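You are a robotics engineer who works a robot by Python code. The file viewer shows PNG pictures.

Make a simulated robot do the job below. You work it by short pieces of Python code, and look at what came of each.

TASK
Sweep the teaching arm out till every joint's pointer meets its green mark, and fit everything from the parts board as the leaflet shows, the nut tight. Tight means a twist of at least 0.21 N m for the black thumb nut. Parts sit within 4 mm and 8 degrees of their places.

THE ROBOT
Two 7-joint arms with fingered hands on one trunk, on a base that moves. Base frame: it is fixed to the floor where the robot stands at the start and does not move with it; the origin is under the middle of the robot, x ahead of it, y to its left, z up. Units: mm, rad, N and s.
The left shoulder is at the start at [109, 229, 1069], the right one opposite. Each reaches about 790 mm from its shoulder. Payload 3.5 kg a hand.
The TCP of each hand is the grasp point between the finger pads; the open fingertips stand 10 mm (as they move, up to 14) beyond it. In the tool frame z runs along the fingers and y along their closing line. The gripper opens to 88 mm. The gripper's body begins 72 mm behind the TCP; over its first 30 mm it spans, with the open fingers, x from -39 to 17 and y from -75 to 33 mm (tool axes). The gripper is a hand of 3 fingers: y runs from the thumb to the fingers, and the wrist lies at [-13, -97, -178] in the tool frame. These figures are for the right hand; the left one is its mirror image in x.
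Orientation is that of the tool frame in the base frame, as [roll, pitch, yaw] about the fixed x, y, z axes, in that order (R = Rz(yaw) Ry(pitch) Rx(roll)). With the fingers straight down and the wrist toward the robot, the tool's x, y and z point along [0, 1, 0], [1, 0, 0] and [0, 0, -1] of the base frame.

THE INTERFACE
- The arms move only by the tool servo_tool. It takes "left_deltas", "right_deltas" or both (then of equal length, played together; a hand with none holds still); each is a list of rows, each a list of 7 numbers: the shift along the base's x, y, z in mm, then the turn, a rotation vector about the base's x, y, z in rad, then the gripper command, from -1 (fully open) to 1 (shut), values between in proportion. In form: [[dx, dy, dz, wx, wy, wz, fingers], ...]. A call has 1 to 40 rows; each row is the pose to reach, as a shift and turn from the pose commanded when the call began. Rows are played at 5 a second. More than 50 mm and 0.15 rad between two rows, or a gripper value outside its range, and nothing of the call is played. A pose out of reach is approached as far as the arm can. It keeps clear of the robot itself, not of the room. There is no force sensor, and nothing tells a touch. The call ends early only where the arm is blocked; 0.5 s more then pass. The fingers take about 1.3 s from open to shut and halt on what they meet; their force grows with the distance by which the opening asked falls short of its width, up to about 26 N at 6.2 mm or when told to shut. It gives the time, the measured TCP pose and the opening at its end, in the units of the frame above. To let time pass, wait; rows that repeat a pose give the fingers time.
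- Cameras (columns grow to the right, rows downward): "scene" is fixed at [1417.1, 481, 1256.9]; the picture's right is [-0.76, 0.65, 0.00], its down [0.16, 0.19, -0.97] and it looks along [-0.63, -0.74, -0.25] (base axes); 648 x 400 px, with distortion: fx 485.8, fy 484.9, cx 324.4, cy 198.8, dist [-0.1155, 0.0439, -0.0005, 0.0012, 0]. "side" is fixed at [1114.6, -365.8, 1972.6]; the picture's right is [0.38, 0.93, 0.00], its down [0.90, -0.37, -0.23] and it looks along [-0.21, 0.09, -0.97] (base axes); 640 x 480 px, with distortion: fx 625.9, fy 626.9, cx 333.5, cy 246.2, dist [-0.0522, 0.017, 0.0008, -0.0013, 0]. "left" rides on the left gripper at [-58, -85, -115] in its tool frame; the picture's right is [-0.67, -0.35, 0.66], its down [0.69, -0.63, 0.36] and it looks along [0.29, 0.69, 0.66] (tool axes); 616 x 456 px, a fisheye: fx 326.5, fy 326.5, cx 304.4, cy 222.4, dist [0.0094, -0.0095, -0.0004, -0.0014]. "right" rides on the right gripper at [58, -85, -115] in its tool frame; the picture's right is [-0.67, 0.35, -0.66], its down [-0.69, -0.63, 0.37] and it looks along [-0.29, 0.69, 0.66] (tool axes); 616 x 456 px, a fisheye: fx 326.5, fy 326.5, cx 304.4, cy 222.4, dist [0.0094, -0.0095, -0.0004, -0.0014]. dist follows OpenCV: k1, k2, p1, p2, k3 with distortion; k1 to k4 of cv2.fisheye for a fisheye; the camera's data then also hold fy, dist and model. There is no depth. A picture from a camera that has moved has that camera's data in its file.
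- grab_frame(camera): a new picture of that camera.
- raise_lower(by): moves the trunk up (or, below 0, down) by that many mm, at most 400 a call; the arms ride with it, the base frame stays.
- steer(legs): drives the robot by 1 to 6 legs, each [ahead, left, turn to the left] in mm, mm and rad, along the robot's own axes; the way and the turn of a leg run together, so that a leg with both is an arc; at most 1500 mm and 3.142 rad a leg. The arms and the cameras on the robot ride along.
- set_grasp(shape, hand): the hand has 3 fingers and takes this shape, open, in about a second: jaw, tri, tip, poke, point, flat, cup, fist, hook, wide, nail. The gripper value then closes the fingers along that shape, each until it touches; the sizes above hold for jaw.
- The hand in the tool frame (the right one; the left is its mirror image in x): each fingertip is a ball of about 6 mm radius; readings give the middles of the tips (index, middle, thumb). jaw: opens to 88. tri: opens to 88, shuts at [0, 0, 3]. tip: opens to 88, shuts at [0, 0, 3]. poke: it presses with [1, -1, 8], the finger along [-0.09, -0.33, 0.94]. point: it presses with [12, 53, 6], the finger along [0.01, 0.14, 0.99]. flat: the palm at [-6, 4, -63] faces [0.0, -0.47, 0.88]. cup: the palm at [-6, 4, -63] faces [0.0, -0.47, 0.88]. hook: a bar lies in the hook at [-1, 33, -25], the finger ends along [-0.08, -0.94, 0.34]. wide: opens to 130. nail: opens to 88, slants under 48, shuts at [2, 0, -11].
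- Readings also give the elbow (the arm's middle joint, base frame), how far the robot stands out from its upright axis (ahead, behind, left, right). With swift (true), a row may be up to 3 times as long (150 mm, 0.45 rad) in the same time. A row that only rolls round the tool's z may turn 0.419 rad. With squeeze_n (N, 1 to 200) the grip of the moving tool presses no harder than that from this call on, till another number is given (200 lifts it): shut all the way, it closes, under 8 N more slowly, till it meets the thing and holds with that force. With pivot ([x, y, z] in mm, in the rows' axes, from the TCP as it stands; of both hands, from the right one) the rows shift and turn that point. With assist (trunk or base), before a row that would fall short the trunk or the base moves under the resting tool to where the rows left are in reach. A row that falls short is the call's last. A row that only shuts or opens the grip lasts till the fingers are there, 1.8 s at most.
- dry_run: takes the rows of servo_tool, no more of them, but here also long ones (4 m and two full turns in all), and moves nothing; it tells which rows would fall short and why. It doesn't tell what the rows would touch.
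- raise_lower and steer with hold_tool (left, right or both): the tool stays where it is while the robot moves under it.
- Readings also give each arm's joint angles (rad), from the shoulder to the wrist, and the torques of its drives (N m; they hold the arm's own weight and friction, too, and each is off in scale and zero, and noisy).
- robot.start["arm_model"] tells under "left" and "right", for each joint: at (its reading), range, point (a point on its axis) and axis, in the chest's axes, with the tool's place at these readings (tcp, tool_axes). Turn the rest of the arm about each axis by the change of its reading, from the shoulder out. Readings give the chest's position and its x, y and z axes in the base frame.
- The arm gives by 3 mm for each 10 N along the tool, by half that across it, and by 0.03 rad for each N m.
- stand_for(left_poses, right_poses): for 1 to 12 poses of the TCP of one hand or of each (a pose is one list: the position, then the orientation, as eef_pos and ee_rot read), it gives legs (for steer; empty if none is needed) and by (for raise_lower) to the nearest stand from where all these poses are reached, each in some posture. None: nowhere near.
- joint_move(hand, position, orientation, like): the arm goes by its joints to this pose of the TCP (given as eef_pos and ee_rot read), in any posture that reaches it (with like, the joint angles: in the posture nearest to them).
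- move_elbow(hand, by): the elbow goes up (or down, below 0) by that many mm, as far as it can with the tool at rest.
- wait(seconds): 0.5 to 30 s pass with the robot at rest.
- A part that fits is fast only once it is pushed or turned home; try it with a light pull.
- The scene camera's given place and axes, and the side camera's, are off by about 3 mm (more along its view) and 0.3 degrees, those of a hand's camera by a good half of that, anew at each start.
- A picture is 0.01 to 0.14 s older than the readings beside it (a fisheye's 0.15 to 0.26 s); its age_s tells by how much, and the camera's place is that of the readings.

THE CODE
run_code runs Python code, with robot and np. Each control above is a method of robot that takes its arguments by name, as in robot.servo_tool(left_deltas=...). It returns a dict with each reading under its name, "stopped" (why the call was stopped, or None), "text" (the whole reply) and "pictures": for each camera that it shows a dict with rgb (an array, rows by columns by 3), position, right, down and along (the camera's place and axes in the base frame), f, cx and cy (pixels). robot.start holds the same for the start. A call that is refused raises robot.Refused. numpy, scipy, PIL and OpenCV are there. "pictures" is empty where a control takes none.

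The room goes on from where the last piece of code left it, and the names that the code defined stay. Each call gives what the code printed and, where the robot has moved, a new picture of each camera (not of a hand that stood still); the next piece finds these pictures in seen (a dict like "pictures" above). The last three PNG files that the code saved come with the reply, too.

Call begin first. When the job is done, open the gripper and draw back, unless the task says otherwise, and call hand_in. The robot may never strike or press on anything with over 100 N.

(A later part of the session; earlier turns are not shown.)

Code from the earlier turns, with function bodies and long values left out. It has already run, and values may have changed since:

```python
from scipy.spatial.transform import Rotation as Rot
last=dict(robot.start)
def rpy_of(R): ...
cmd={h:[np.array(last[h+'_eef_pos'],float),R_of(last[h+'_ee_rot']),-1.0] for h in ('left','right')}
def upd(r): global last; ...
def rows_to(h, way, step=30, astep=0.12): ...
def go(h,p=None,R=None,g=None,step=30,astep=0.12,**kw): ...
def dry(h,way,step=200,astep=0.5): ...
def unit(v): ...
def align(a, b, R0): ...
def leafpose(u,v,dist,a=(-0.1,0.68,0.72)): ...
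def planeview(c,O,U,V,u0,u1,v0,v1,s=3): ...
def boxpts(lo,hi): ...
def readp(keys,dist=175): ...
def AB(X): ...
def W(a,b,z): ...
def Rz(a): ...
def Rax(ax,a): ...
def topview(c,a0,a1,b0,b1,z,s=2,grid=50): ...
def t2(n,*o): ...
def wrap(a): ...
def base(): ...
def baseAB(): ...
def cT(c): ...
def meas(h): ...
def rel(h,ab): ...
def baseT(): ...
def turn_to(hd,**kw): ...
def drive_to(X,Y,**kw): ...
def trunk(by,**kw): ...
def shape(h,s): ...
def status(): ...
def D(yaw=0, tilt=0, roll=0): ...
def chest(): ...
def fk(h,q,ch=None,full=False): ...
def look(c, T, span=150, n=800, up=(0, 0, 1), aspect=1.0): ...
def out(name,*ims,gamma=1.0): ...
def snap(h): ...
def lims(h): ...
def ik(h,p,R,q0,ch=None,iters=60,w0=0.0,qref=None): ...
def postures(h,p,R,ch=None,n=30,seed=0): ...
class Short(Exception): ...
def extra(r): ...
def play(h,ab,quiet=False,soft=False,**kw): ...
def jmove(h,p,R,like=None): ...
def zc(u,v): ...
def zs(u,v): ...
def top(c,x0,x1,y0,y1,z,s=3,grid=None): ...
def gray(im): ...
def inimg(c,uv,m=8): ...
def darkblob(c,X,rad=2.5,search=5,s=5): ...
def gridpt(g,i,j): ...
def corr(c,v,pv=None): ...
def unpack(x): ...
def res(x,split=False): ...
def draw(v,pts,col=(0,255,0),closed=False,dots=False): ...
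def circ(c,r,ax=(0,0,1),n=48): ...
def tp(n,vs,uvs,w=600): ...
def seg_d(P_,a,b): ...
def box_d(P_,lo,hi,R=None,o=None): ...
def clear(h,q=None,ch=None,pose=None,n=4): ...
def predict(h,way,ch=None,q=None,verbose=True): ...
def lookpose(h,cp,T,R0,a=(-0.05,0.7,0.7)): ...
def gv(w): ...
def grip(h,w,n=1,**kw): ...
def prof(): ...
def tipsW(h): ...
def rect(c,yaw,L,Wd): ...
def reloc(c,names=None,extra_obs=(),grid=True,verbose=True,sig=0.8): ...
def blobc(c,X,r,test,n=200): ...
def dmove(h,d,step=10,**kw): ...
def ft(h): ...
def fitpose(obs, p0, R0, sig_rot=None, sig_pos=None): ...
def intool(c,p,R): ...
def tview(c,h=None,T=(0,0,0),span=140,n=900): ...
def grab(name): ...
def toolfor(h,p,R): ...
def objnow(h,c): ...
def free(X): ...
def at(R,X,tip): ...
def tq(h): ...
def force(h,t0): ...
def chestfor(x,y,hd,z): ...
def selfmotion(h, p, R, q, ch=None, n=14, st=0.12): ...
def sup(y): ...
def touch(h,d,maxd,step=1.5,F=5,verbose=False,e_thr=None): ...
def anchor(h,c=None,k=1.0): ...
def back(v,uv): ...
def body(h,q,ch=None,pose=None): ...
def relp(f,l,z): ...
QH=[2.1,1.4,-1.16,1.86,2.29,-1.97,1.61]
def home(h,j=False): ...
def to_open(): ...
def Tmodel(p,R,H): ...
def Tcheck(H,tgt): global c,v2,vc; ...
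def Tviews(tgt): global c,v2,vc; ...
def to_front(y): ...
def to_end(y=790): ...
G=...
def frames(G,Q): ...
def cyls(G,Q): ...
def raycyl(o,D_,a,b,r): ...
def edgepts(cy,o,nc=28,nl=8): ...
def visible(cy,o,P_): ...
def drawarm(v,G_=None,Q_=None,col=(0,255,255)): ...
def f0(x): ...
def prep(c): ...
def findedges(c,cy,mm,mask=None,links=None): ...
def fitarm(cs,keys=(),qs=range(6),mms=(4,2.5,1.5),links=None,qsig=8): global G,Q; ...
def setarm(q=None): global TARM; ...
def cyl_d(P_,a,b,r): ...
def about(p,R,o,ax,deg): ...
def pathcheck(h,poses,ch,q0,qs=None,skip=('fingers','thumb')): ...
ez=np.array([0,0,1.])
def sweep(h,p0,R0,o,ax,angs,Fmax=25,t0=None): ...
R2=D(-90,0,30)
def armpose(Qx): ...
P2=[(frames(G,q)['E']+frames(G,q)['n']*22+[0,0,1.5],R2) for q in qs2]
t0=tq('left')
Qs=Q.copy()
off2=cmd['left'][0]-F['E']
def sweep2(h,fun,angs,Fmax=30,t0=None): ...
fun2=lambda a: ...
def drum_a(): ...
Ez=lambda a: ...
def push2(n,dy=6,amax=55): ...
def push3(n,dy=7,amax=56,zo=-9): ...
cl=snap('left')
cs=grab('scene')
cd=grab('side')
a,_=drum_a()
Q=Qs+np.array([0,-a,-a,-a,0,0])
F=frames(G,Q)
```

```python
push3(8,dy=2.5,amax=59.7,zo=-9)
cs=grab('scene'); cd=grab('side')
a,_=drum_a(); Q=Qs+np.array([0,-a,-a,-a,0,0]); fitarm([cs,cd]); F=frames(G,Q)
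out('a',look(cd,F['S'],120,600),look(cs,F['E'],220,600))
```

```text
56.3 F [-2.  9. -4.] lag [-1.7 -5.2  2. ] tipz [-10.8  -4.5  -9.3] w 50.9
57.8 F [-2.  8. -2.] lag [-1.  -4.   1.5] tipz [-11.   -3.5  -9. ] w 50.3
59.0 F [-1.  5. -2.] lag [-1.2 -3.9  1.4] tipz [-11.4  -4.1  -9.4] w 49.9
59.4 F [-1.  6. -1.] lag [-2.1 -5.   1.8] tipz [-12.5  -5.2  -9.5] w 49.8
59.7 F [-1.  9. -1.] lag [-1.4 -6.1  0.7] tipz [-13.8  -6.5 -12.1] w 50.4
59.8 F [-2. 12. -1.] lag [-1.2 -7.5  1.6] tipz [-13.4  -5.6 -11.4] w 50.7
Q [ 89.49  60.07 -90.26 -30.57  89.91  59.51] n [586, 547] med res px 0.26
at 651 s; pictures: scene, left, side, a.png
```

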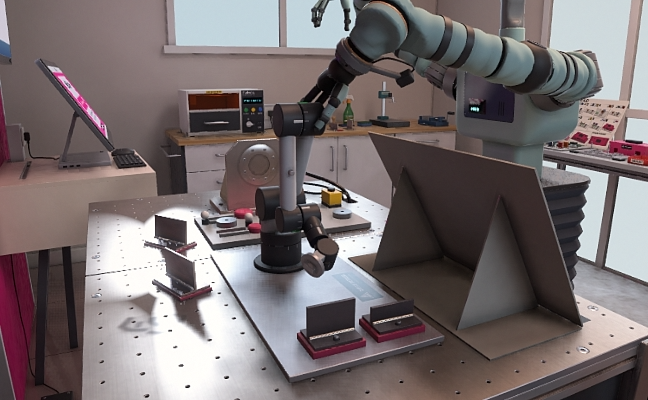

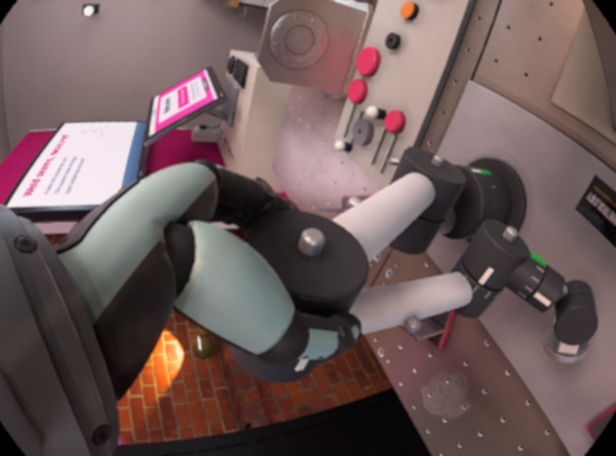

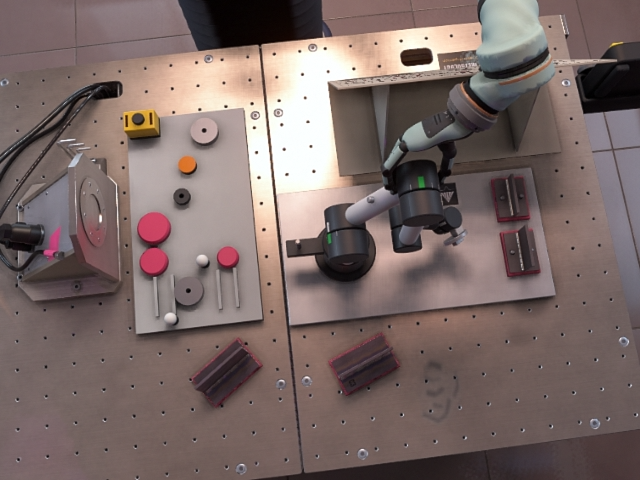

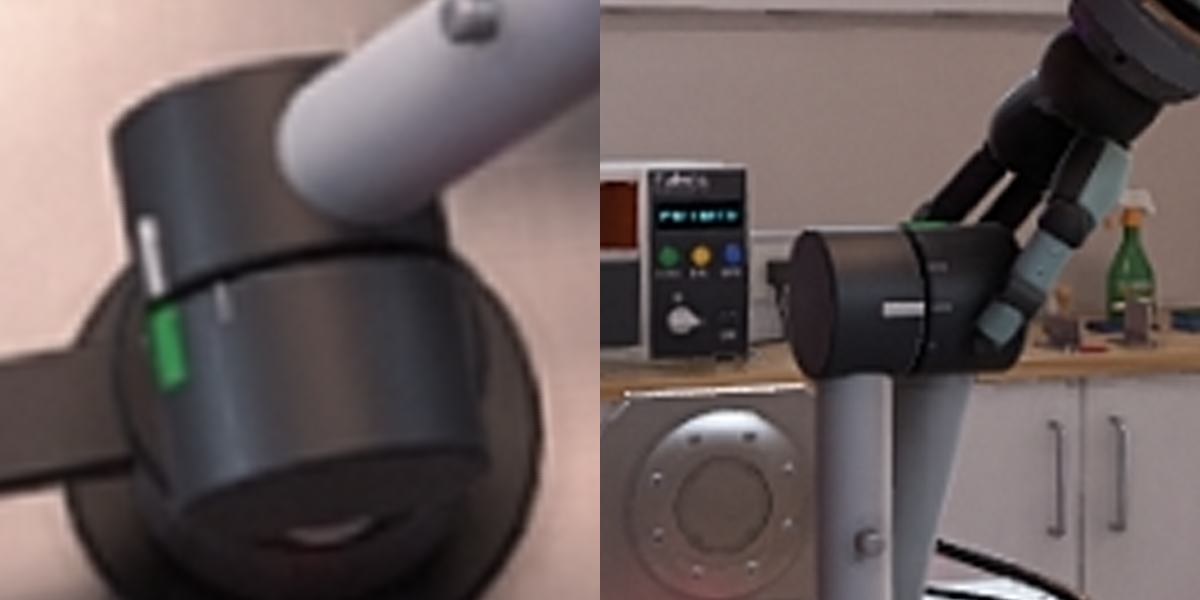

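```python
dmove('left',[0,-9,0],step=5)
grip('left',88,2); ft('left')
t0=tq('left')
dmove('left',[-10,0,30],step=10); print(force('left',t0))
dmove('left',[-15,0,60],step=20)
cl=snap('left');cs=grab('scene'); cd=grab('side'); fitarm([cs,cd,cl]); setarm(); F=frames(G,Q)
```

```text
left at [ 909.25   97.5  1174.6 ] err [-0.19 -0.94  1.63] rerr [-0.23 -0.08  0.  ] w 49.9 t 651.4
left at [ 908.72   99.01 1172.4 ] err [-0.73  0.57 -0.57] rerr [-0.03 -0.14 -0.05] w 82.8 t 656.7
left tips [[-4.3, 48.4, 1.4], [8.9, 49.6, 3.3], [-1.4, -49.9, 0.7]] w 82.8 tq [20.84, 7.18, 3.12, 2.53, 0.31, 0.41, 0.03]
left at [ 899.13   99.08 1202.3 ] err [-0.31  0.65 -0.67] rerr [-0.03 -0.14 -0.05] w 82.8 t 658.3
[ 0.24 -0.56 -0.51]
left at [ 882.28   96.57 1261.  ] err [-2.17 -1.86 -1.97] rerr [-0.13 -0.14 -0.05] w 82.8 t 659.7
Q [ 89.66  60.24 -90.33 -31.22  89.91  59.74] n [583, 541, 553] med res px 0.34
at 660 s; pictures: scene, right, left, side
```

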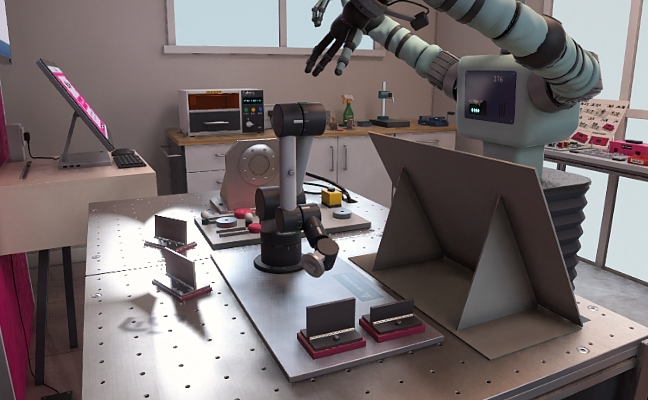

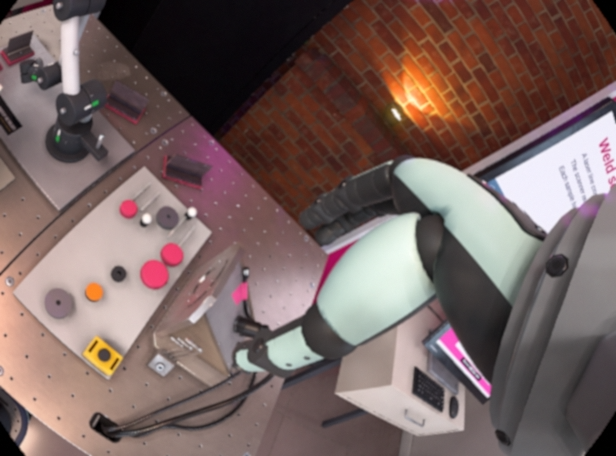

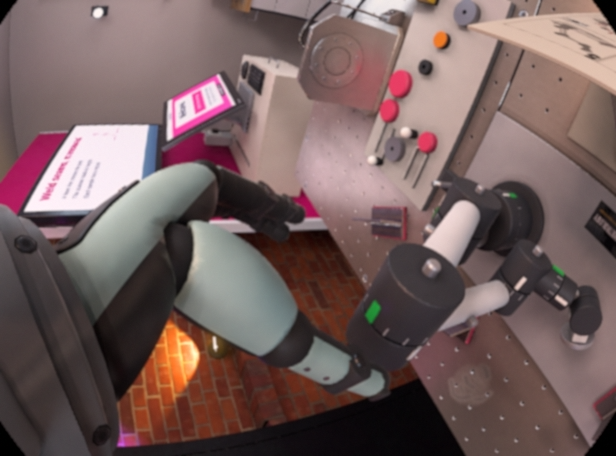

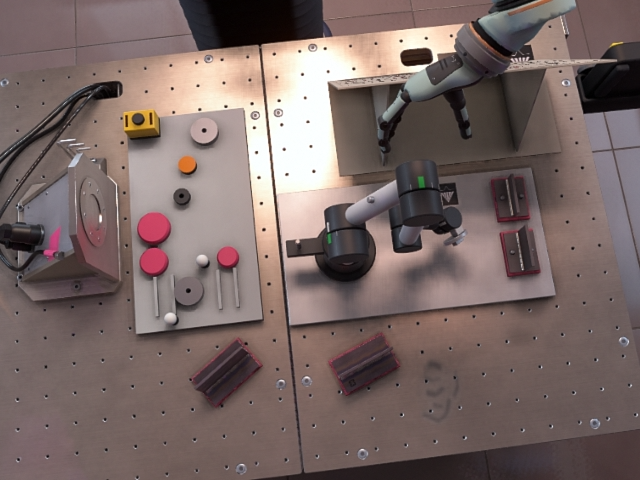

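```python
def ZY(z,y):
    z=unit(np.array(z,float)); y=np.array(y,float); y=unit(y-z*(y@z)); return np.column_stack([np.cross(y,z),y,z])
ex=np.array([1.,0,0]); ey=np.array([0,1.,0])
home('left'); status()
qs3=[Q+np.array([0,0,a,a,0,0]) for a in range(0,91,10)]
for zc in (1150,1235):
  ch=chestfor(883,770,-90,zc)
  for b0,b1 in ((0,90),(20,70),(30,60)):
   for lean in (0,20):
    Ps=[]
    for i,q in enumerate(qs3):
        f_=frames(G,q); b=np.radians(b0+(b1-b0)*i/9)
        yv=-(np.cos(b)*ey+np.sin(b)*ez); rad=np.sin(b)*ey-np.cos(b)*ez
        zv=-ex*np.cos(np.radians(lean))-rad*np.sin(np.radians(lean))*(-1 if 0 else 0)
        Rr_=ZY(-ex,yv); Rr_=Rr_@Rax([1,0,0],-np.radians(lean))
        Ps.append((f_['W']-f_['n']*18,Rr_))
    print(zc,b0,b1,lean,Ps[0][1][:,2].round(2)); pathcheck('left',Ps,ch,QH,qs3)
```

```text
left at [ 659.04   79.8  1387.2 ] err [-0.48 -0.55 -0.2 ] rerr [ 0.17 -0.48  0.01] w 82.8 t 663.5
left [ 659.04   79.8  1387.2 ] w 82.8 jaw elbow [ 400.33  309.96 1438.7 ] q [2.192, 1.4, -1.318, 1.859, 2.25, -1.859, 1.555]
right [ 657.01 -348.41 1383.6 ] w 72.3 jaw elbow [ 406.56 -583.68 1428.  ] q [2.117, 1.393, -1.222, 1.873, 2.257, -1.911, 1.593]
base [ 219.38 -134.37   -0.04] chest [ 207.6  -133.56 1244.3 ] [-319.0, 135.0]
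1150 0 90 0 [-1.  0.  0.]
   err 0.0 margin 0.09 q [ 1.39  1.07 -0.71  1.68  2.58 -1.47  2.91] elbow [1314.  463. 1163.] [(24, 'upper', 'table'), (31, 'fore', 'table'), (32, 'palm', 'tarm'), (69, 'wrist', 'tarm')]
1150 0 90 20 [-0.94 -0.34  0.  ]
   err 11.2 margin 0.0 q [ 1.81  1.11 -1.14  1.6   2.68 -1.63  3.  ] elbow [1290.  461. 1252.] [(24, 'upper', 'table'), (31, 'fore', 'table'), (36, 'palm', 'tarm'), (45, 'fore', 'tees')]
1150 20 70 0 [-1.  0.  0.]
   err 0.0 margin 0.34 q [ 1.36  1.16 -0.73  1.84  2.32 -1.19  2.67] elbow [1334.  481. 1166.] [(32, 'palm', 'tarm'), (63, 'upper', 'table'), (69, 'wrist', 'tarm'), (70, 'fore', 'table')]
1150 20 70 20 [-0.94 -0.32 -0.12]
   err 9.5 margin 0.0 q [ 1.62  1.16 -0.9   1.85  2.25 -1.47  3.  ] elbow [1313.  469. 1219.] [(36, 'palm', 'tarm'), (48, 'wrist', 'tarm'), (57, 'upper', 'table'), (64, 'fore', 'table')]
1150 30 60 0 [-1.  0.  0.]
   err 0.0 margin 0.42 q [ 1.3   1.18 -0.69  1.91  2.17 -1.08  2.58] elbow [1341.  488. 1158.] [(32, 'palm', 'tarm'), (69, 'wrist', 'tarm'), (82, 'upper', 'table'), (85, 'cam', 'tarm')]
1150 30 60 20 [-0.94 -0.3  -0.17]
   err 6.6 margin 0.0 q [ 1.53  1.16 -0.8   1.96  2.03 -1.41  3.  ] elbow [1322.  473. 1202.] [(36, 'palm', 'tarm'), (48, 'wrist', 'tarm'), (67, 'cam', 'tarm'), (85, 'wrist', 'tees')]
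1235 0 90 0 [-1.  0.  0.]
   err 0.0 margin 0.02 q [ 0.99  0.72 -0.38  1.6   2.3  -1.76  2.98] elbow [1268.  483. 1136.] [(32, 'palm', 'tarm'), (69, 'wrist', 'tarm'), (70, 'fore', 'table'), (75, 'wrist', 'table')]
1235 0 90 20 [-0.94 -0.34  0.  ]
   err 1.4 margin 0.0 q [ 1.39  0.94 -0.9   1.57  2.41 -1.67  3.  ] elbow [1283.  468. 1253.] [(36, 'palm', 'tarm'), (45, 'fore', 'tees'), (50, 'wrist', 'tees'), (53, 'wrist', 'tarm')]
1235 20 70 0 [-1.  0.  0.]
   err 0.0 margin 0.38 q [ 0.97  0.88 -0.52  1.76  2.09 -1.34  2.62] elbow [1306.  503. 1153.] [(32, 'palm', 'tarm'), (69, 'wrist', 'tarm'), (87, 'wrist', 'tees'), (92, 'cam', 'tarm')]
1235 20 70 20 [-0.94 -0.32 -0.12]
   err 0.0 margin 0.02 q [ 1.2   0.95 -0.71  1.82  1.99 -1.54  2.98] elbow [1301.  483. 1213.] [(36, 'palm', 'tarm'), (48, 'wrist', 'tarm'), (74, 'wrist', 'tees'), (76, 'cam', 'tarm')]
1235 30 60 0 [-1.  0.  0.]
   err 0.0 margin 0.5 q [ 0.93  0.9  -0.51  1.83  1.96 -1.22  2.5 ] elbow [1313.  512. 1145.] [(32, 'palm', 'tarm'), (69, 'wrist', 'tarm'), (85, 'cam', 'tarm'), (87, 'fingers', 'table')]
1235 30 60 20 [-0.94 -0.3  -0.17]
   err 0.0 margin 0.1 q [ 1.27  1.08 -0.88  1.94  1.8  -1.24  2.9 ] elbow [1322.  498. 1242.] [(36, 'palm', 'tarm'), (48, 'wrist', 'tarm'), (67, 'cam', 'tarm'), (85, 'wrist', 'tees')]
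at 663 s; pictures: scene, left, side
```

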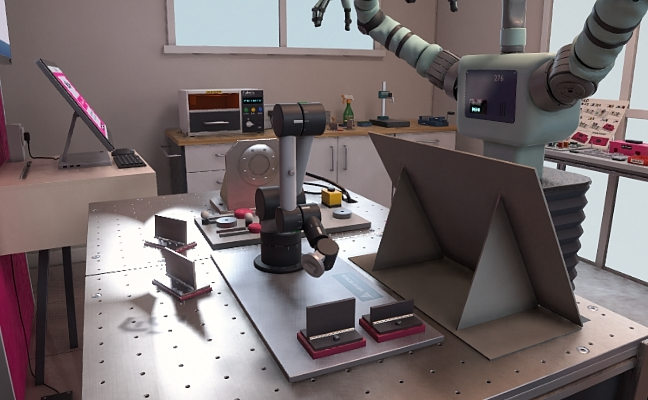

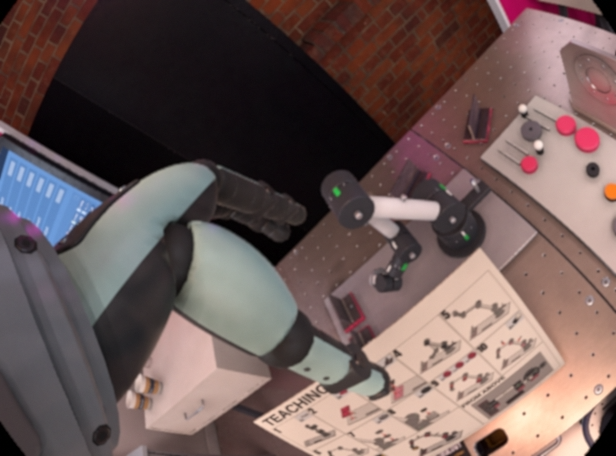

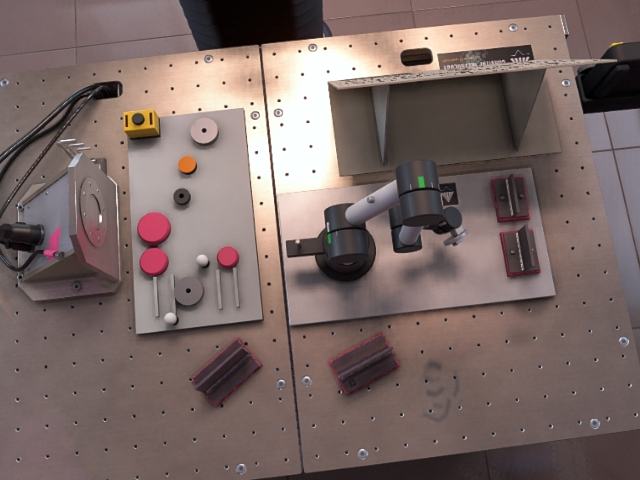

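```python
to_end(775); status()
cs=grab('scene'); cl=grab('left'); cr=grab('right')
out('a',cl,cr)
```

```text
base [ 129.75 -133.99   -0.04]
base [119.83 420.9    0.36]
base [125.54 987.     0.54]
base [125.83 989.99 -88.62]
base [ 505.57 1129.4   -88.5 ]
base [ 861.08 1100.85  -88.62]
base [884.48 773.96 -88.21]
left [1109.92  340.01 1386.3 ] w 82.8 jaw elbow [1332.96  608.02 1436.8 ] q [2.194, 1.396, -1.319, 1.854, 2.258, -1.862, 1.553]
right [ 680.38  331.68 1382.9 ] w 72.3 jaw elbow [ 440.96  578.45 1427.3 ] q [2.117, 1.393, -1.222, 1.873, 2.257, -1.913, 1.593]
base [884.48 773.96 -88.21] chest [ 882.21  784.13 1244.4 ] [-320.0, 135.0]
at 685 s; pictures: scene, right, left, side, a.png
```

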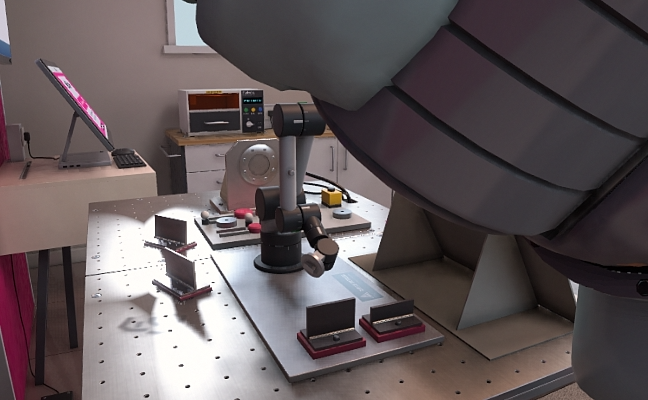

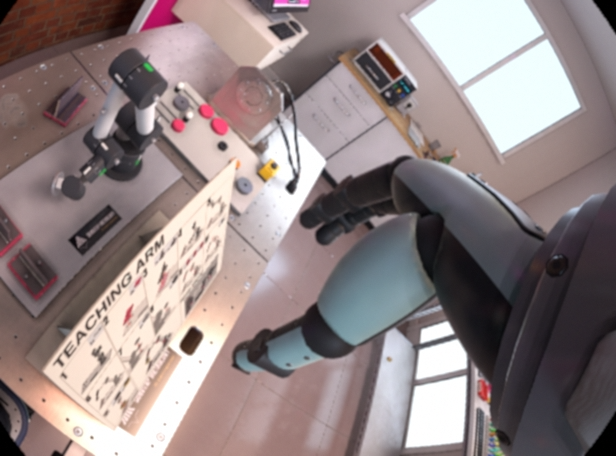

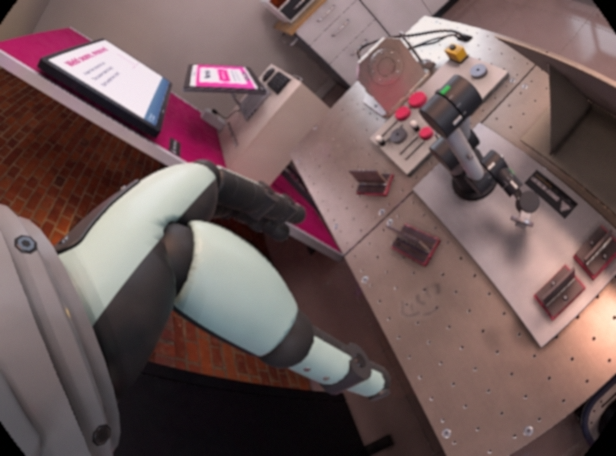

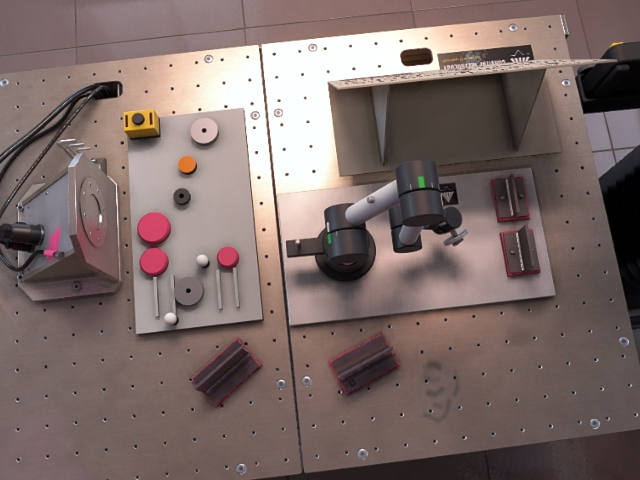

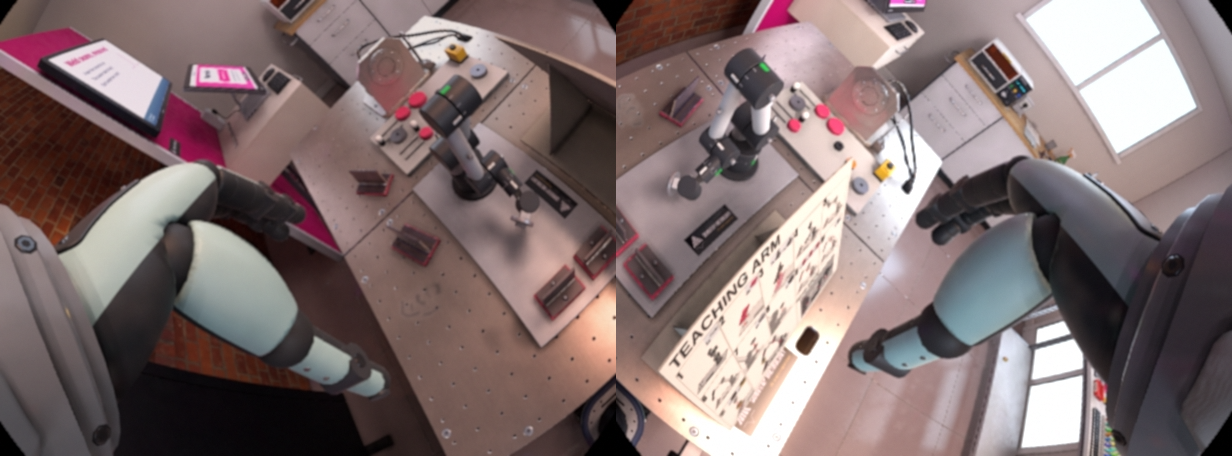

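```python
anchor('left')
F=frames(G,Q); Qs=Q.copy()
def R3(a,b0=20,b1=70):
    b=np.radians(b0+(b1-b0)*a/90); return ZY(-ex,-(np.cos(b)*ey+np.sin(b)*ez))
g3=F['W']-F['n']*15
print(g3)
way=[([1080,200,1230],R3(0)@np.eye(3)),(g3+[75,15,60],R3(0)),(g3+[60,0,0],R3(0))]
way[0]=(way[0][0],Rot.from_matrix([cmd['left'][1],R3(0)]).mean().as_matrix())
q=predict('left',way)
qs3=[Qs+np.array([0,0,a,a,0,0]) for a in range(0,91,10)]
pathcheck('left',[(frames(G,q_)['W']-F['n']*15,R3(10*i)) for i,q_ in enumerate(qs3)],None,q,qs3)
```

```text
[ 946.52   92.39 1012.44]
pred left err 5.7 margin 0.06 q [ 1.15  0.35 -0.69  0.22  2.8  -1.1   0.33] elbow [1156.52  457.72 1137.94] [(28, 'fingers', 'tarm'), (39, 'thumb', 'tarm'), (87, 'palm', 'tarm'), (94, 'fingers', 'table')]
   err 1828.4 margin 0.0 q [-0.02 -0.4  -2.57  0.03 -2.86  2.19 -3.  ] elbow [991. 794. 974.] [(-132, 'fore', 'table'), (-126, 'wrist', 'table'), (-124, 'cam', 'table'), (-60, 'fore', 'tarm')]
at 685 s; pictures: none, as the robot has not moved
```

```python
print(lims('left').T)
def R3(a,b0=20,b1=70,lean=0):
    b=np.radians(b0+(b1-b0)*a/90); return ZY(-ex,-(np.cos(b)*ey+np.sin(b)*ez))@Rax([1,0,0],-np.radians(lean))
for zc in (1245,1180,1120):
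  ch=chestfor(884.5,774,-88.2,zc)
  for b0,lean in ((20,0),(30,0),(30,10)):
    q,e,pts=ik('left',g3,R3(0,b0,70,lean),QH,ch,80,1.0)
    print(zc,b0,lean,round(e,1),q.round(2),pts[3].round(),pts[5].round(),clear('left',q,ch,n=5))
```

```text
[[-1.15 -0.4  -2.57  0.03 -2.86 -2.86 -3.  ]
 [ 2.97  2.57  2.57  2.51  2.86  2.86  3.  ]]
1245 20 0 5.2 [ 1.16  0.14  0.26  0.22  1.8  -1.08  0.4 ] [1123.  459. 1138.] [1122.  191. 1035.] [(6, 'fingers', 'tarm'), (20, 'thumb', 'tarm'), (26, 'palm', 'tarm'), (65, 'wrist', 'tarm'), (88, 'cam', 'tarm')]
1245 30 0 3.1 [ 1.2   0.18  0.07  0.18  1.86 -1.09  0.62] [1123.  453. 1151.] [1123.  184. 1050.] [(10, 'fingers', 'tarm'), (19, 'thumb', 'tarm'), (28, 'palm', 'tarm'), (66, 'wrist', 'tarm'), (82, 'cam', 'tarm')]
1245 30 10 0.0 [ 0.98  0.35 -0.53  0.79  1.83 -0.69  1.09] [1176.  485. 1097.] [1105.  208. 1065.] [(11, 'fingers', 'tarm'), (15, 'thumb', 'tarm'), (32, 'palm', 'tarm'), (65, 'wrist', 'tarm'), (75, 'cam', 'tarm')]
1180 20 0 0.0 [ 1.    0.34 -0.26  0.91  1.9  -0.92  0.94] [1178.  470. 1021.] [1124.  188. 1034.] [(5, 'fingers', 'tarm'), (16, 'thumb', 'tarm'), (29, 'palm', 'tarm'), (67, 'wrist', 'tarm'), (84, 'upper', 'table')]
1180 30 0 0.0 [ 1.04  0.39 -0.35  0.91  1.9  -0.97  1.18] [1187.  463. 1035.] [1124.  183. 1050.] [(12, 'fingers', 'tarm'), (16, 'thumb', 'tarm'), (29, 'palm', 'tarm'), (67, 'wrist', 'tarm'), (82, 'cam', 'tarm')]
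1180 30 10 0.0 [ 1.12  0.63 -0.85  1.15  1.78 -0.53  1.5 ] [1239.  462. 1072.] [1105.  208. 1065.] [(11, 'fingers', 'tarm'), (15, 'thumb', 'tarm'), (32, 'palm', 'tarm'), (65, 'wrist', 'tarm'), (75, 'cam', 'tarm')]
1120 20 0 0.0 [ 1.08  0.55 -0.45  1.19  1.89 -0.8   1.22] [1226.  451.  980.] [1124.  188. 1034.] [(5, 'fingers', 'tarm'), (16, 'thumb', 'tarm'), (29, 'palm', 'tarm'), (43, 'upper', 'table'), (50, 'fore', 'table')]
1120 30 0 0.0 [ 1.14  0.59 -0.53  1.17  1.91 -0.87  1.45] [1232.  444.  998.] [1124.  183. 1050.] [(12, 'fingers', 'tarm'), (16, 'thumb', 'tarm'), (29, 'palm', 'tarm'), (61, 'upper', 'table'), (67, 'wrist', 'tarm')]
1120 30 10 0.0 [ 1.3   0.82 -0.98  1.36  1.68 -0.5   1.83] [1272.  441. 1058.] [1105.  208. 1065.] [(11, 'fingers', 'tarm'), (15, 'thumb', 'tarm'), (32, 'palm', 'tarm'), (65, 'wrist', 'tarm'), (75, 'cam', 'tarm')]
at 685 s; pictures: none, as the robot has not moved
```

```python
trunk(-70); anchor('left')
R3b=lambda a:R3(a,30,70,10*(1-a/90))
way=[([1080,200,1230],Rot.from_matrix([cmd['left'][1],R3b(0)]).mean().as_matrix()),(g3+[75,25,60],R3b(0)),(g3+[60,8,5],R3b(0))]
q=predict('left',way)
pathcheck('left',[(frames(G,q_)['W']-F['n']*15,R3b(10*i)) for i,q_ in enumerate(qs3)],None,q,qs3)
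```

```text
chest [ 882.3   767.73 1176.3 ] [-250.0, 205.0]
pred left err 0.0 margin 0.62 q [ 1.14  0.83 -0.99  1.2   2.15 -0.49  1.26] elbow [1283.13  476.37 1097.86] [(36, 'fingers', 'tarm'), (37, 'thumb', 'tarm'), (92, 'palm', 'tarm'), (95, 'fingers', 'table')]
   err 0.0 margin 0.46 q [ 1.48  1.17 -1.04  1.78  2.41 -0.99  2.44] elbow [1332.  503. 1221.] [(29, 'palm', 'tarm'), (65, 'wrist', 'tarm'), (75, 'cam', 'tarm'), (89, 'fingers', 'table')]
at 687 s; pictures: scene, right, left, side
```

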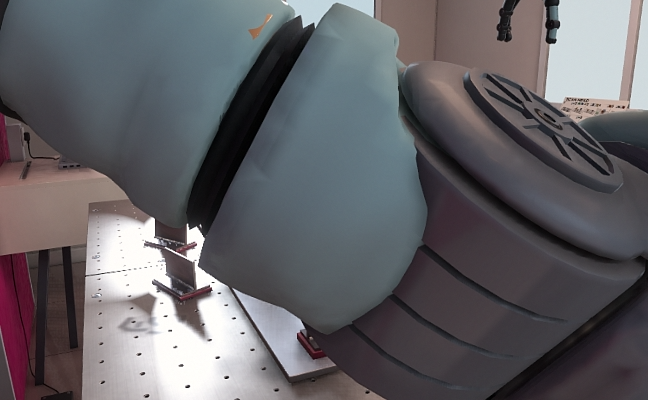

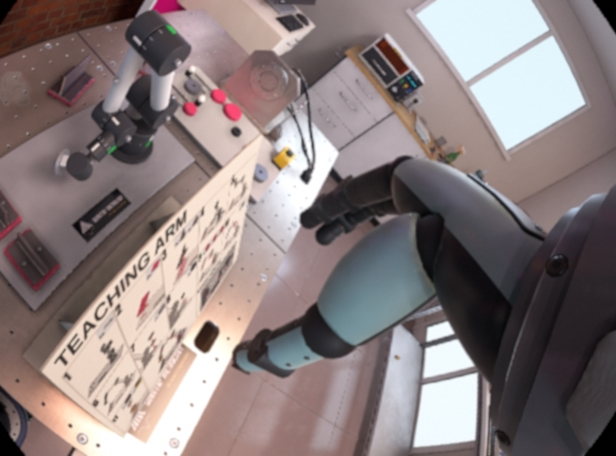

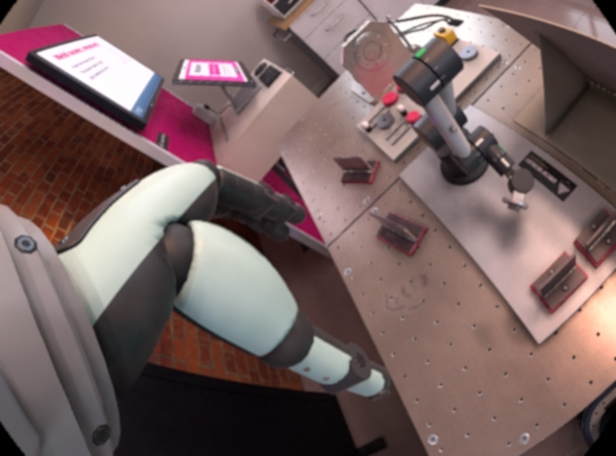

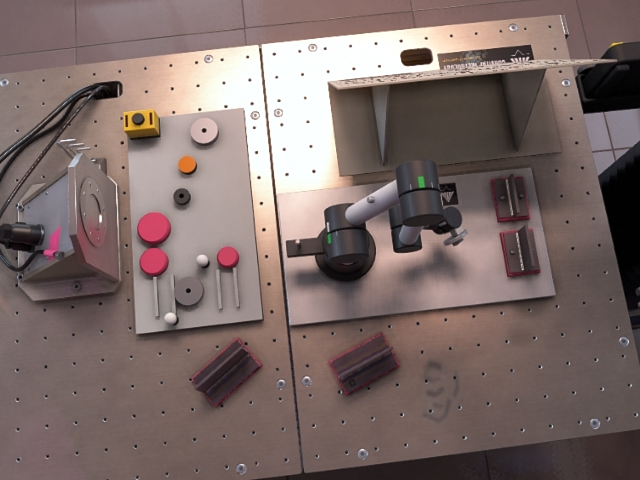

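```python
play('left',rows_to('left',[(way[0][0],way[0][1],gv(68))])); print(clear('left'))
go('left',*way[1]); print(clear('left'))
go('left',*way[2]); status()
cl=snap('left'); cd=grab('side'); cr=grab('right')
out('a',drawarm(look(cl,F['W'],260,700)),drawarm(look(cd,F['W'],300,700)))
```

```text
left at [1081.86  196.44 1228.1 ] err [ 1.86 -3.56 -1.9 ] rerr [-0.07  0.17 -0.02] w 67.3 t 688.8
[(121, 'fingers', 'tarm'), (157, 'thumb', 'tarm'), (176, 'palm', 'tarm'), (230, 'wrist', 'tarm')]
left at [1022.02  114.83 1071.5 ] err [ 0.5  -2.55 -0.94] rerr [ 0.07  0.15 -0.17] w 67.3 t 690.8
[(52, 'fingers', 'tarm'), (66, 'thumb', 'tarm'), (113, 'palm', 'tarm'), (143, 'cam', 'tarm')]
left at [1005.92  100.17 1016.5 ] err [-0.6  -0.22 -0.94] rerr [-0.05 -0.02 -0.22] w 67.3 t 691.8
left [1005.92  100.17 1016.5 ] w 67.3 jaw elbow [1284.11  477.56 1098.7 ] q [1.145, 0.84, -0.99, 1.222, 2.154, -0.482, 1.272]
right [ 681.36  333.72 1313.3 ] w 72.3 jaw elbow [ 436.27  566.09 1353.8 ] q [2.197, 1.436, -1.199, 1.927, 2.311, -1.969, 1.653]
base [884.45 774.06 -88.21] chest [ 883.4  766.8 1174.9] [-250.0, 205.0]
at 692 s; pictures: scene, left, side, a.png
```

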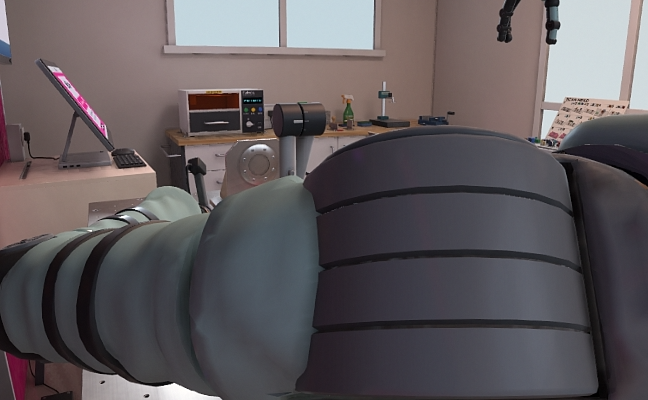

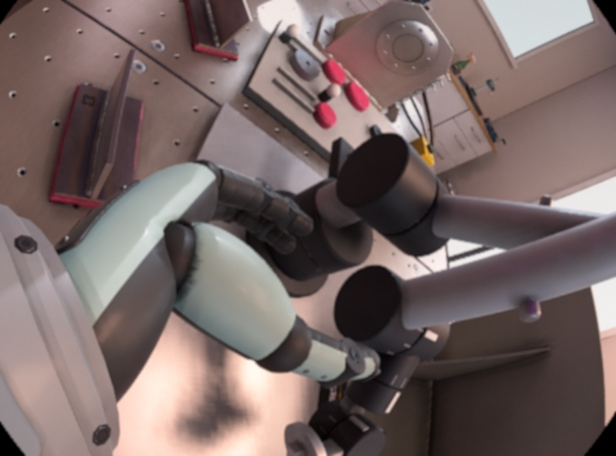

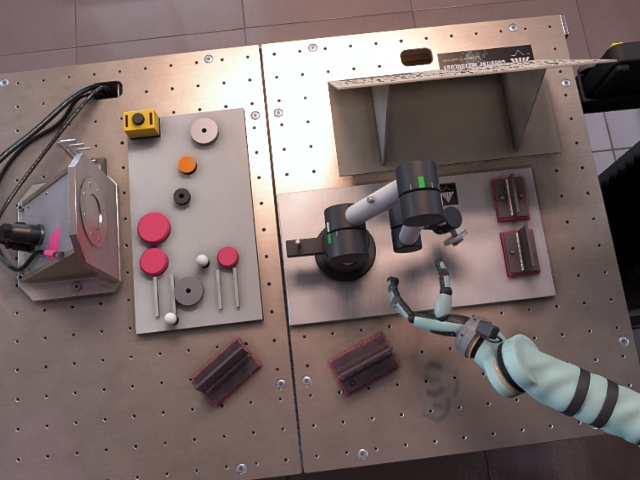

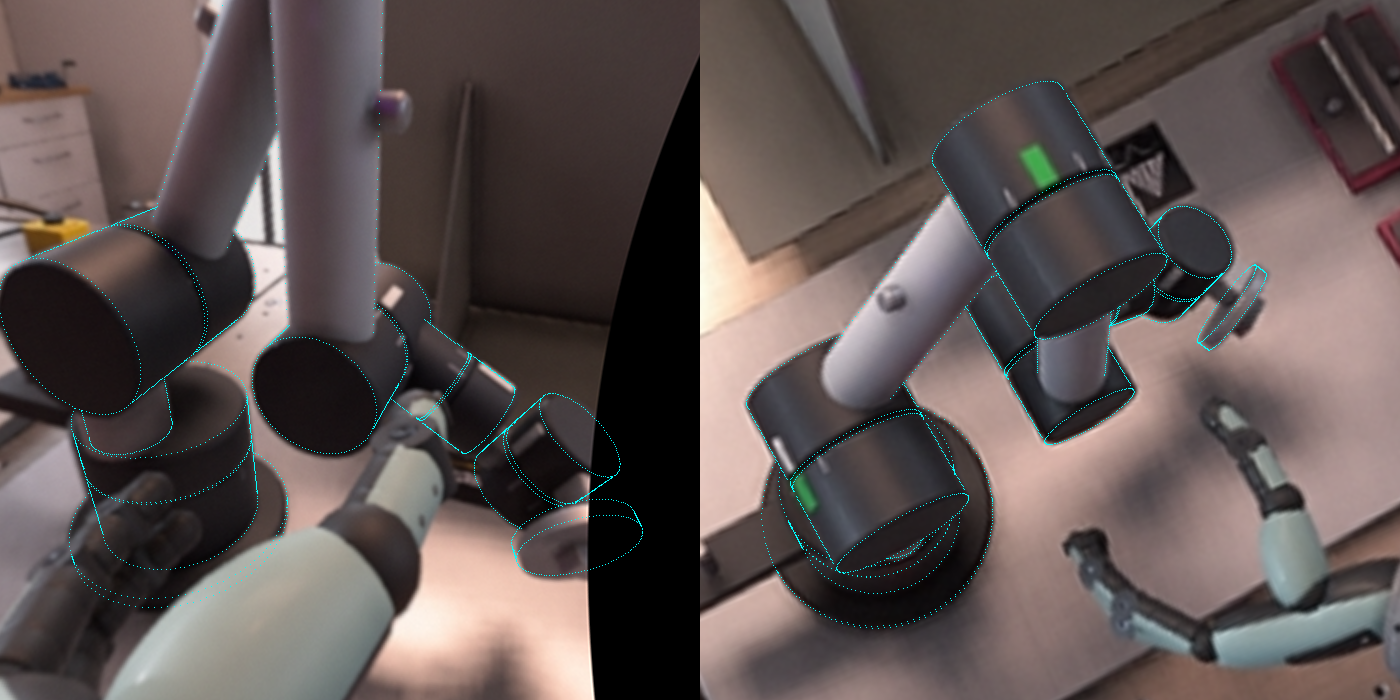

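```python
t0=tq('left')
go('left',g3+[25,3,2],step=12); go('left',g3+[2,0,0],step=8); print(force('left',t0))
t0=tq('left')
grip('left',30,2,squeeze_n=8); ft('left'); print(force('left',t0))
E3=F['E'].copy()
def ang3():
    tw=tipsW('left'); c=(tw[:2].mean(0)+tw[2])/2-E3
    return np.degrees(np.arctan2(c[1],-c[2])), np.hypot(c[1],c[2])
print(ang3())
fun3=lambda a:(frames(G,Qs+np.array([0,0,a,a,0,0]))['W']-F['n']*17,R3b(min(a,90)))
def sweep3(angs,fun,meas_a,Fmax=32,h='left'):
    for a in angs:
        p,R=fun(a); tg=unit(fun(a+0.5)[0]-fun(a-0.5)[0]); go(h,p,R,quiet=True)
        f=force(h,t0); pm,Rm=meas(h)
        print(a,np.round(meas_a(),1),'F',f.round(0),'Ft',round(f@tg,1),'err',(pm-p).round(1),'w',last[h+'_grip_width'])
        if np.linalg.norm(f)>Fmax: print('STOP'); break
sweep3([2,4,6,8,10,13,16],fun3,ang3)
cl=snap('left'); cd=grab('side'); cr=grab('right')
a=ang3()[0]; Q=Qs+np.array([0,0,a,a,0,0]); fitarm([cd,cr]); F=frames(G,Q)
out('a',drawarm(look(cl,F['W'],260,700)),drawarm(look(cd,F['W'],300,700)))
```

```text
left at [ 970.09   93.81 1013.5 ] err [-1.43 -1.58 -0.94] rerr [ 0.07  0.04 -0.15] w 67.3 t 693.3
left at [ 946.77   90.61 1011.4 ] err [-1.75 -1.78 -1.04] rerr [ 0.01  0.04 -0.21] w 67.3 t 694.4
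[-0.6   0.63  0.72]
left at [ 948.33   91.36 1012.7 ] err [-0.19 -1.03  0.26] rerr [ 0.01  0.04 -0.32] w 41.3 t 695.7
left tips [[-4.9, 25.8, 3.7], [8.3, 25.2, 3.3], [0.1, -27.4, 2.1]] w 41.3 tq [18.13, 6.82, 4.56, -0.65, 0.05, 0.5, -0.05]
[-1.79 -8.64 -4.74]
(np.float64(-0.4129955105456386), np.float64(170.96395424488668))
2 [  0.  172.7] F [ 2.  5. -2.] Ft 4.9 err [-0.8 -4.  -1.1] w 40.8
4 [  1.3 173.1] F [ 3. 12. -1.] Ft 12.1 err [-1.8 -5.  -1.6] w 40.9
6 [  2.5 176.9] F [ 3. 15.  4.] Ft 14.9 err [ 0.2 -5.3 -4.2] w 40.2
8 [  3.9 178.8] F [-0. 13.  4.] Ft 13.3 err [-1.2 -5.5 -5.7] w 40.6
10 [  6.2 177.3] F [-0. 10.  5.] Ft 11.0 err [ 2.  -4.7 -4.3] w 40.9
13 [  8.9 179.3] F [ 1. 10.  8.] Ft 12.0 err [ 0.  -4.2 -5.8] w 40.6
16 [ 11.7 180.3] F [-1.  5.  7.] Ft 6.2 err [ 0.9 -4.7 -7.1] w 40.5
Q [ 89.64  60.23 -80.31 -20.33  89.14  60.99] n [580, 614] med res px 0.28
at 701 s; pictures: scene, left, side, a.png
```

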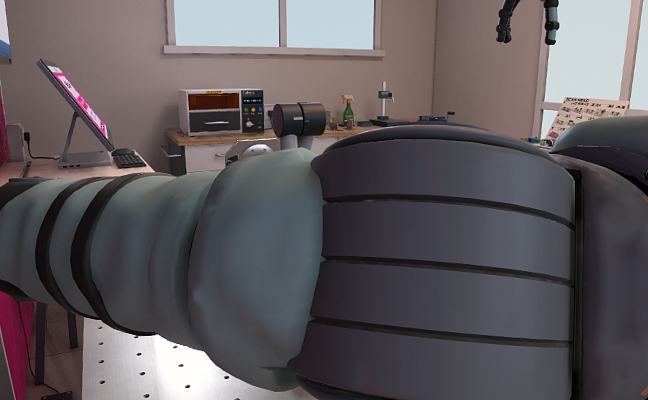

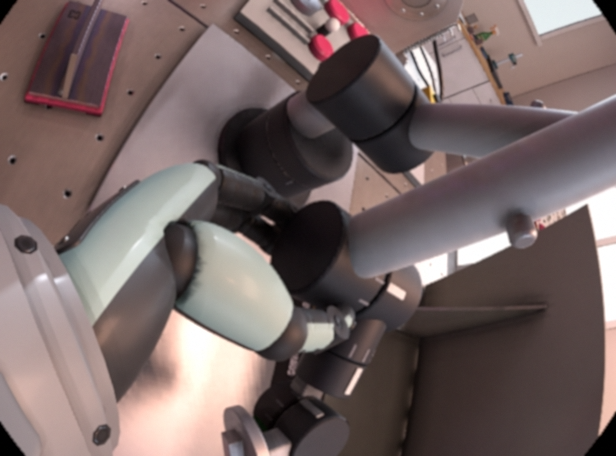

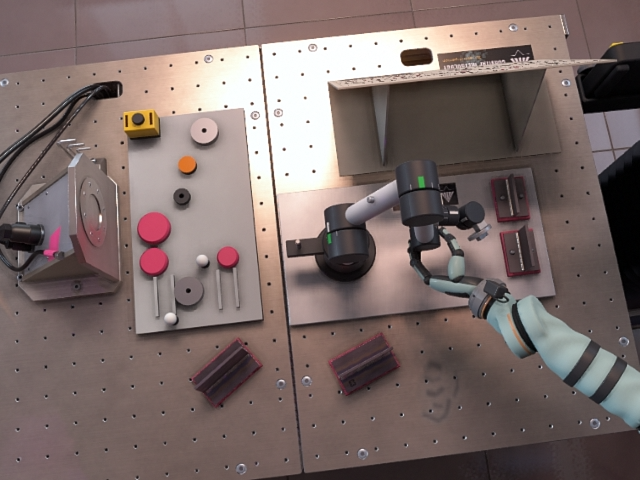

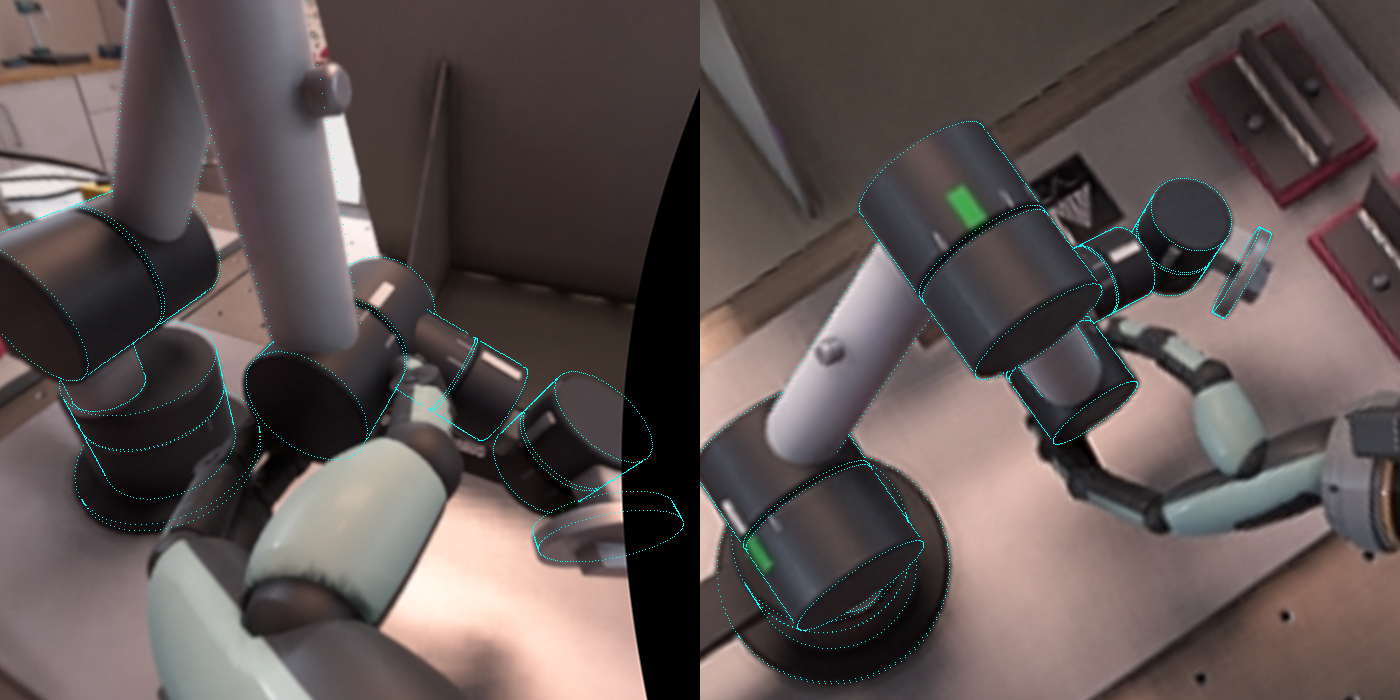

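```python
def R3c(a):
    b=np.radians(np.interp(a,[0,16,38,78,100],[30,37,37,75,78])); return ZY(-ex,-(np.cos(b)*ey+np.sin(b)*ez))@Rax([1,0,0],-np.radians(10*max(0,1-a/90)))
def fun3(a):
    f_=frames(G,Qs+np.array([0,0,a,a,0,0])); return f_['W']-F['n']*17-f_['d2']*1.5,R3c(a)
pathcheck('left',[fun3(a) for a in range(16,97,10)],None,last['left_joint angles'],[Qs+np.array([0,0,a-5,a-5,0,0]) for a in range(16,97,10)])
sweep3([19,22,25,28,31,34,37,40,43,46,50],fun3,ang3)
cl=snap('left'); cd=grab('side'); cr=grab('right')
a=ang3()[0]; Q=Qs+np.array([0,0,a,a,0,0]); fitarm([cd,cr]); F=frames(G,Q)
out('a',drawarm(look(cl,F['W'],260,700)),drawarm(look(cd,F['W'],300,700)))
```

```text
err 0.0 margin 0.21 q [ 1.68  1.2  -1.24  1.71  2.65 -1.03  2.42] elbow [1326.  500. 1257.] [(31, 'palm', 'tarm'), (73, 'wrist', 'tarm'), (88, 'wrist', 'tees'), (90, 'cam', 'tarm')]
19 [ 14.6 179.7] F [ 3.  7. 13.] Ft 10.9 err [ 1.6 -3.9 -8. ] w 40.4
22 [ 17.4 180.4] F [ 1.  6. 15.] Ft 11.1 err [ 0.7 -3.6 -8.6] w 39.8
25 [ 20.1 181.3] F [-2. -2. 15.] Ft 4.5 err [ 1.9 -2.9 -9.5] w 39.8
28 [ 23.1 182.6] F [-1. -4. 16.] Ft 3.9 err [  0.2  -1.5 -11.4] w 40.1
31 [ 25.7 180.7] F [-0. -2. 24.] Ft 10.2 err [  0.9  -2.5 -10.2] w 40.2
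34 [ 29.5 177.9] F [ -6. -17.  24.] Ft -0.9 err [ 0.4 -1.1 -6.9] w 40.9
37 [ 32.3 176.9] F [ -9. -19.  20.] Ft -3.4 err [ 1.  -1.2 -6.4] w 40.3
40 [ 34.7 175.2] F [-7. -8. 19.] Ft 5.8 err [ 0.4 -3.  -6.2] w 40.4
43 [ 38.  173.8] F [-7. -7. 17.] Ft 6.3 err [ 0.  -2.6 -4.7] w 41.1
46 [ 41.7 174. ] F [ -9. -14.  14.] Ft 0.5 err [ 1.9 -0.8 -4. ] w 40.8
50 [ 46.4 174.3] F [ -9. -16.  12.] Ft -1.2 err [ 1.2  0.8 -3.1] w 40.1
Q [ 89.98  60.9  -43.43  13.31  87.9   55.32] n [442, 371] med res px 0.36
at 710 s; pictures: scene, left, side, a.png
```

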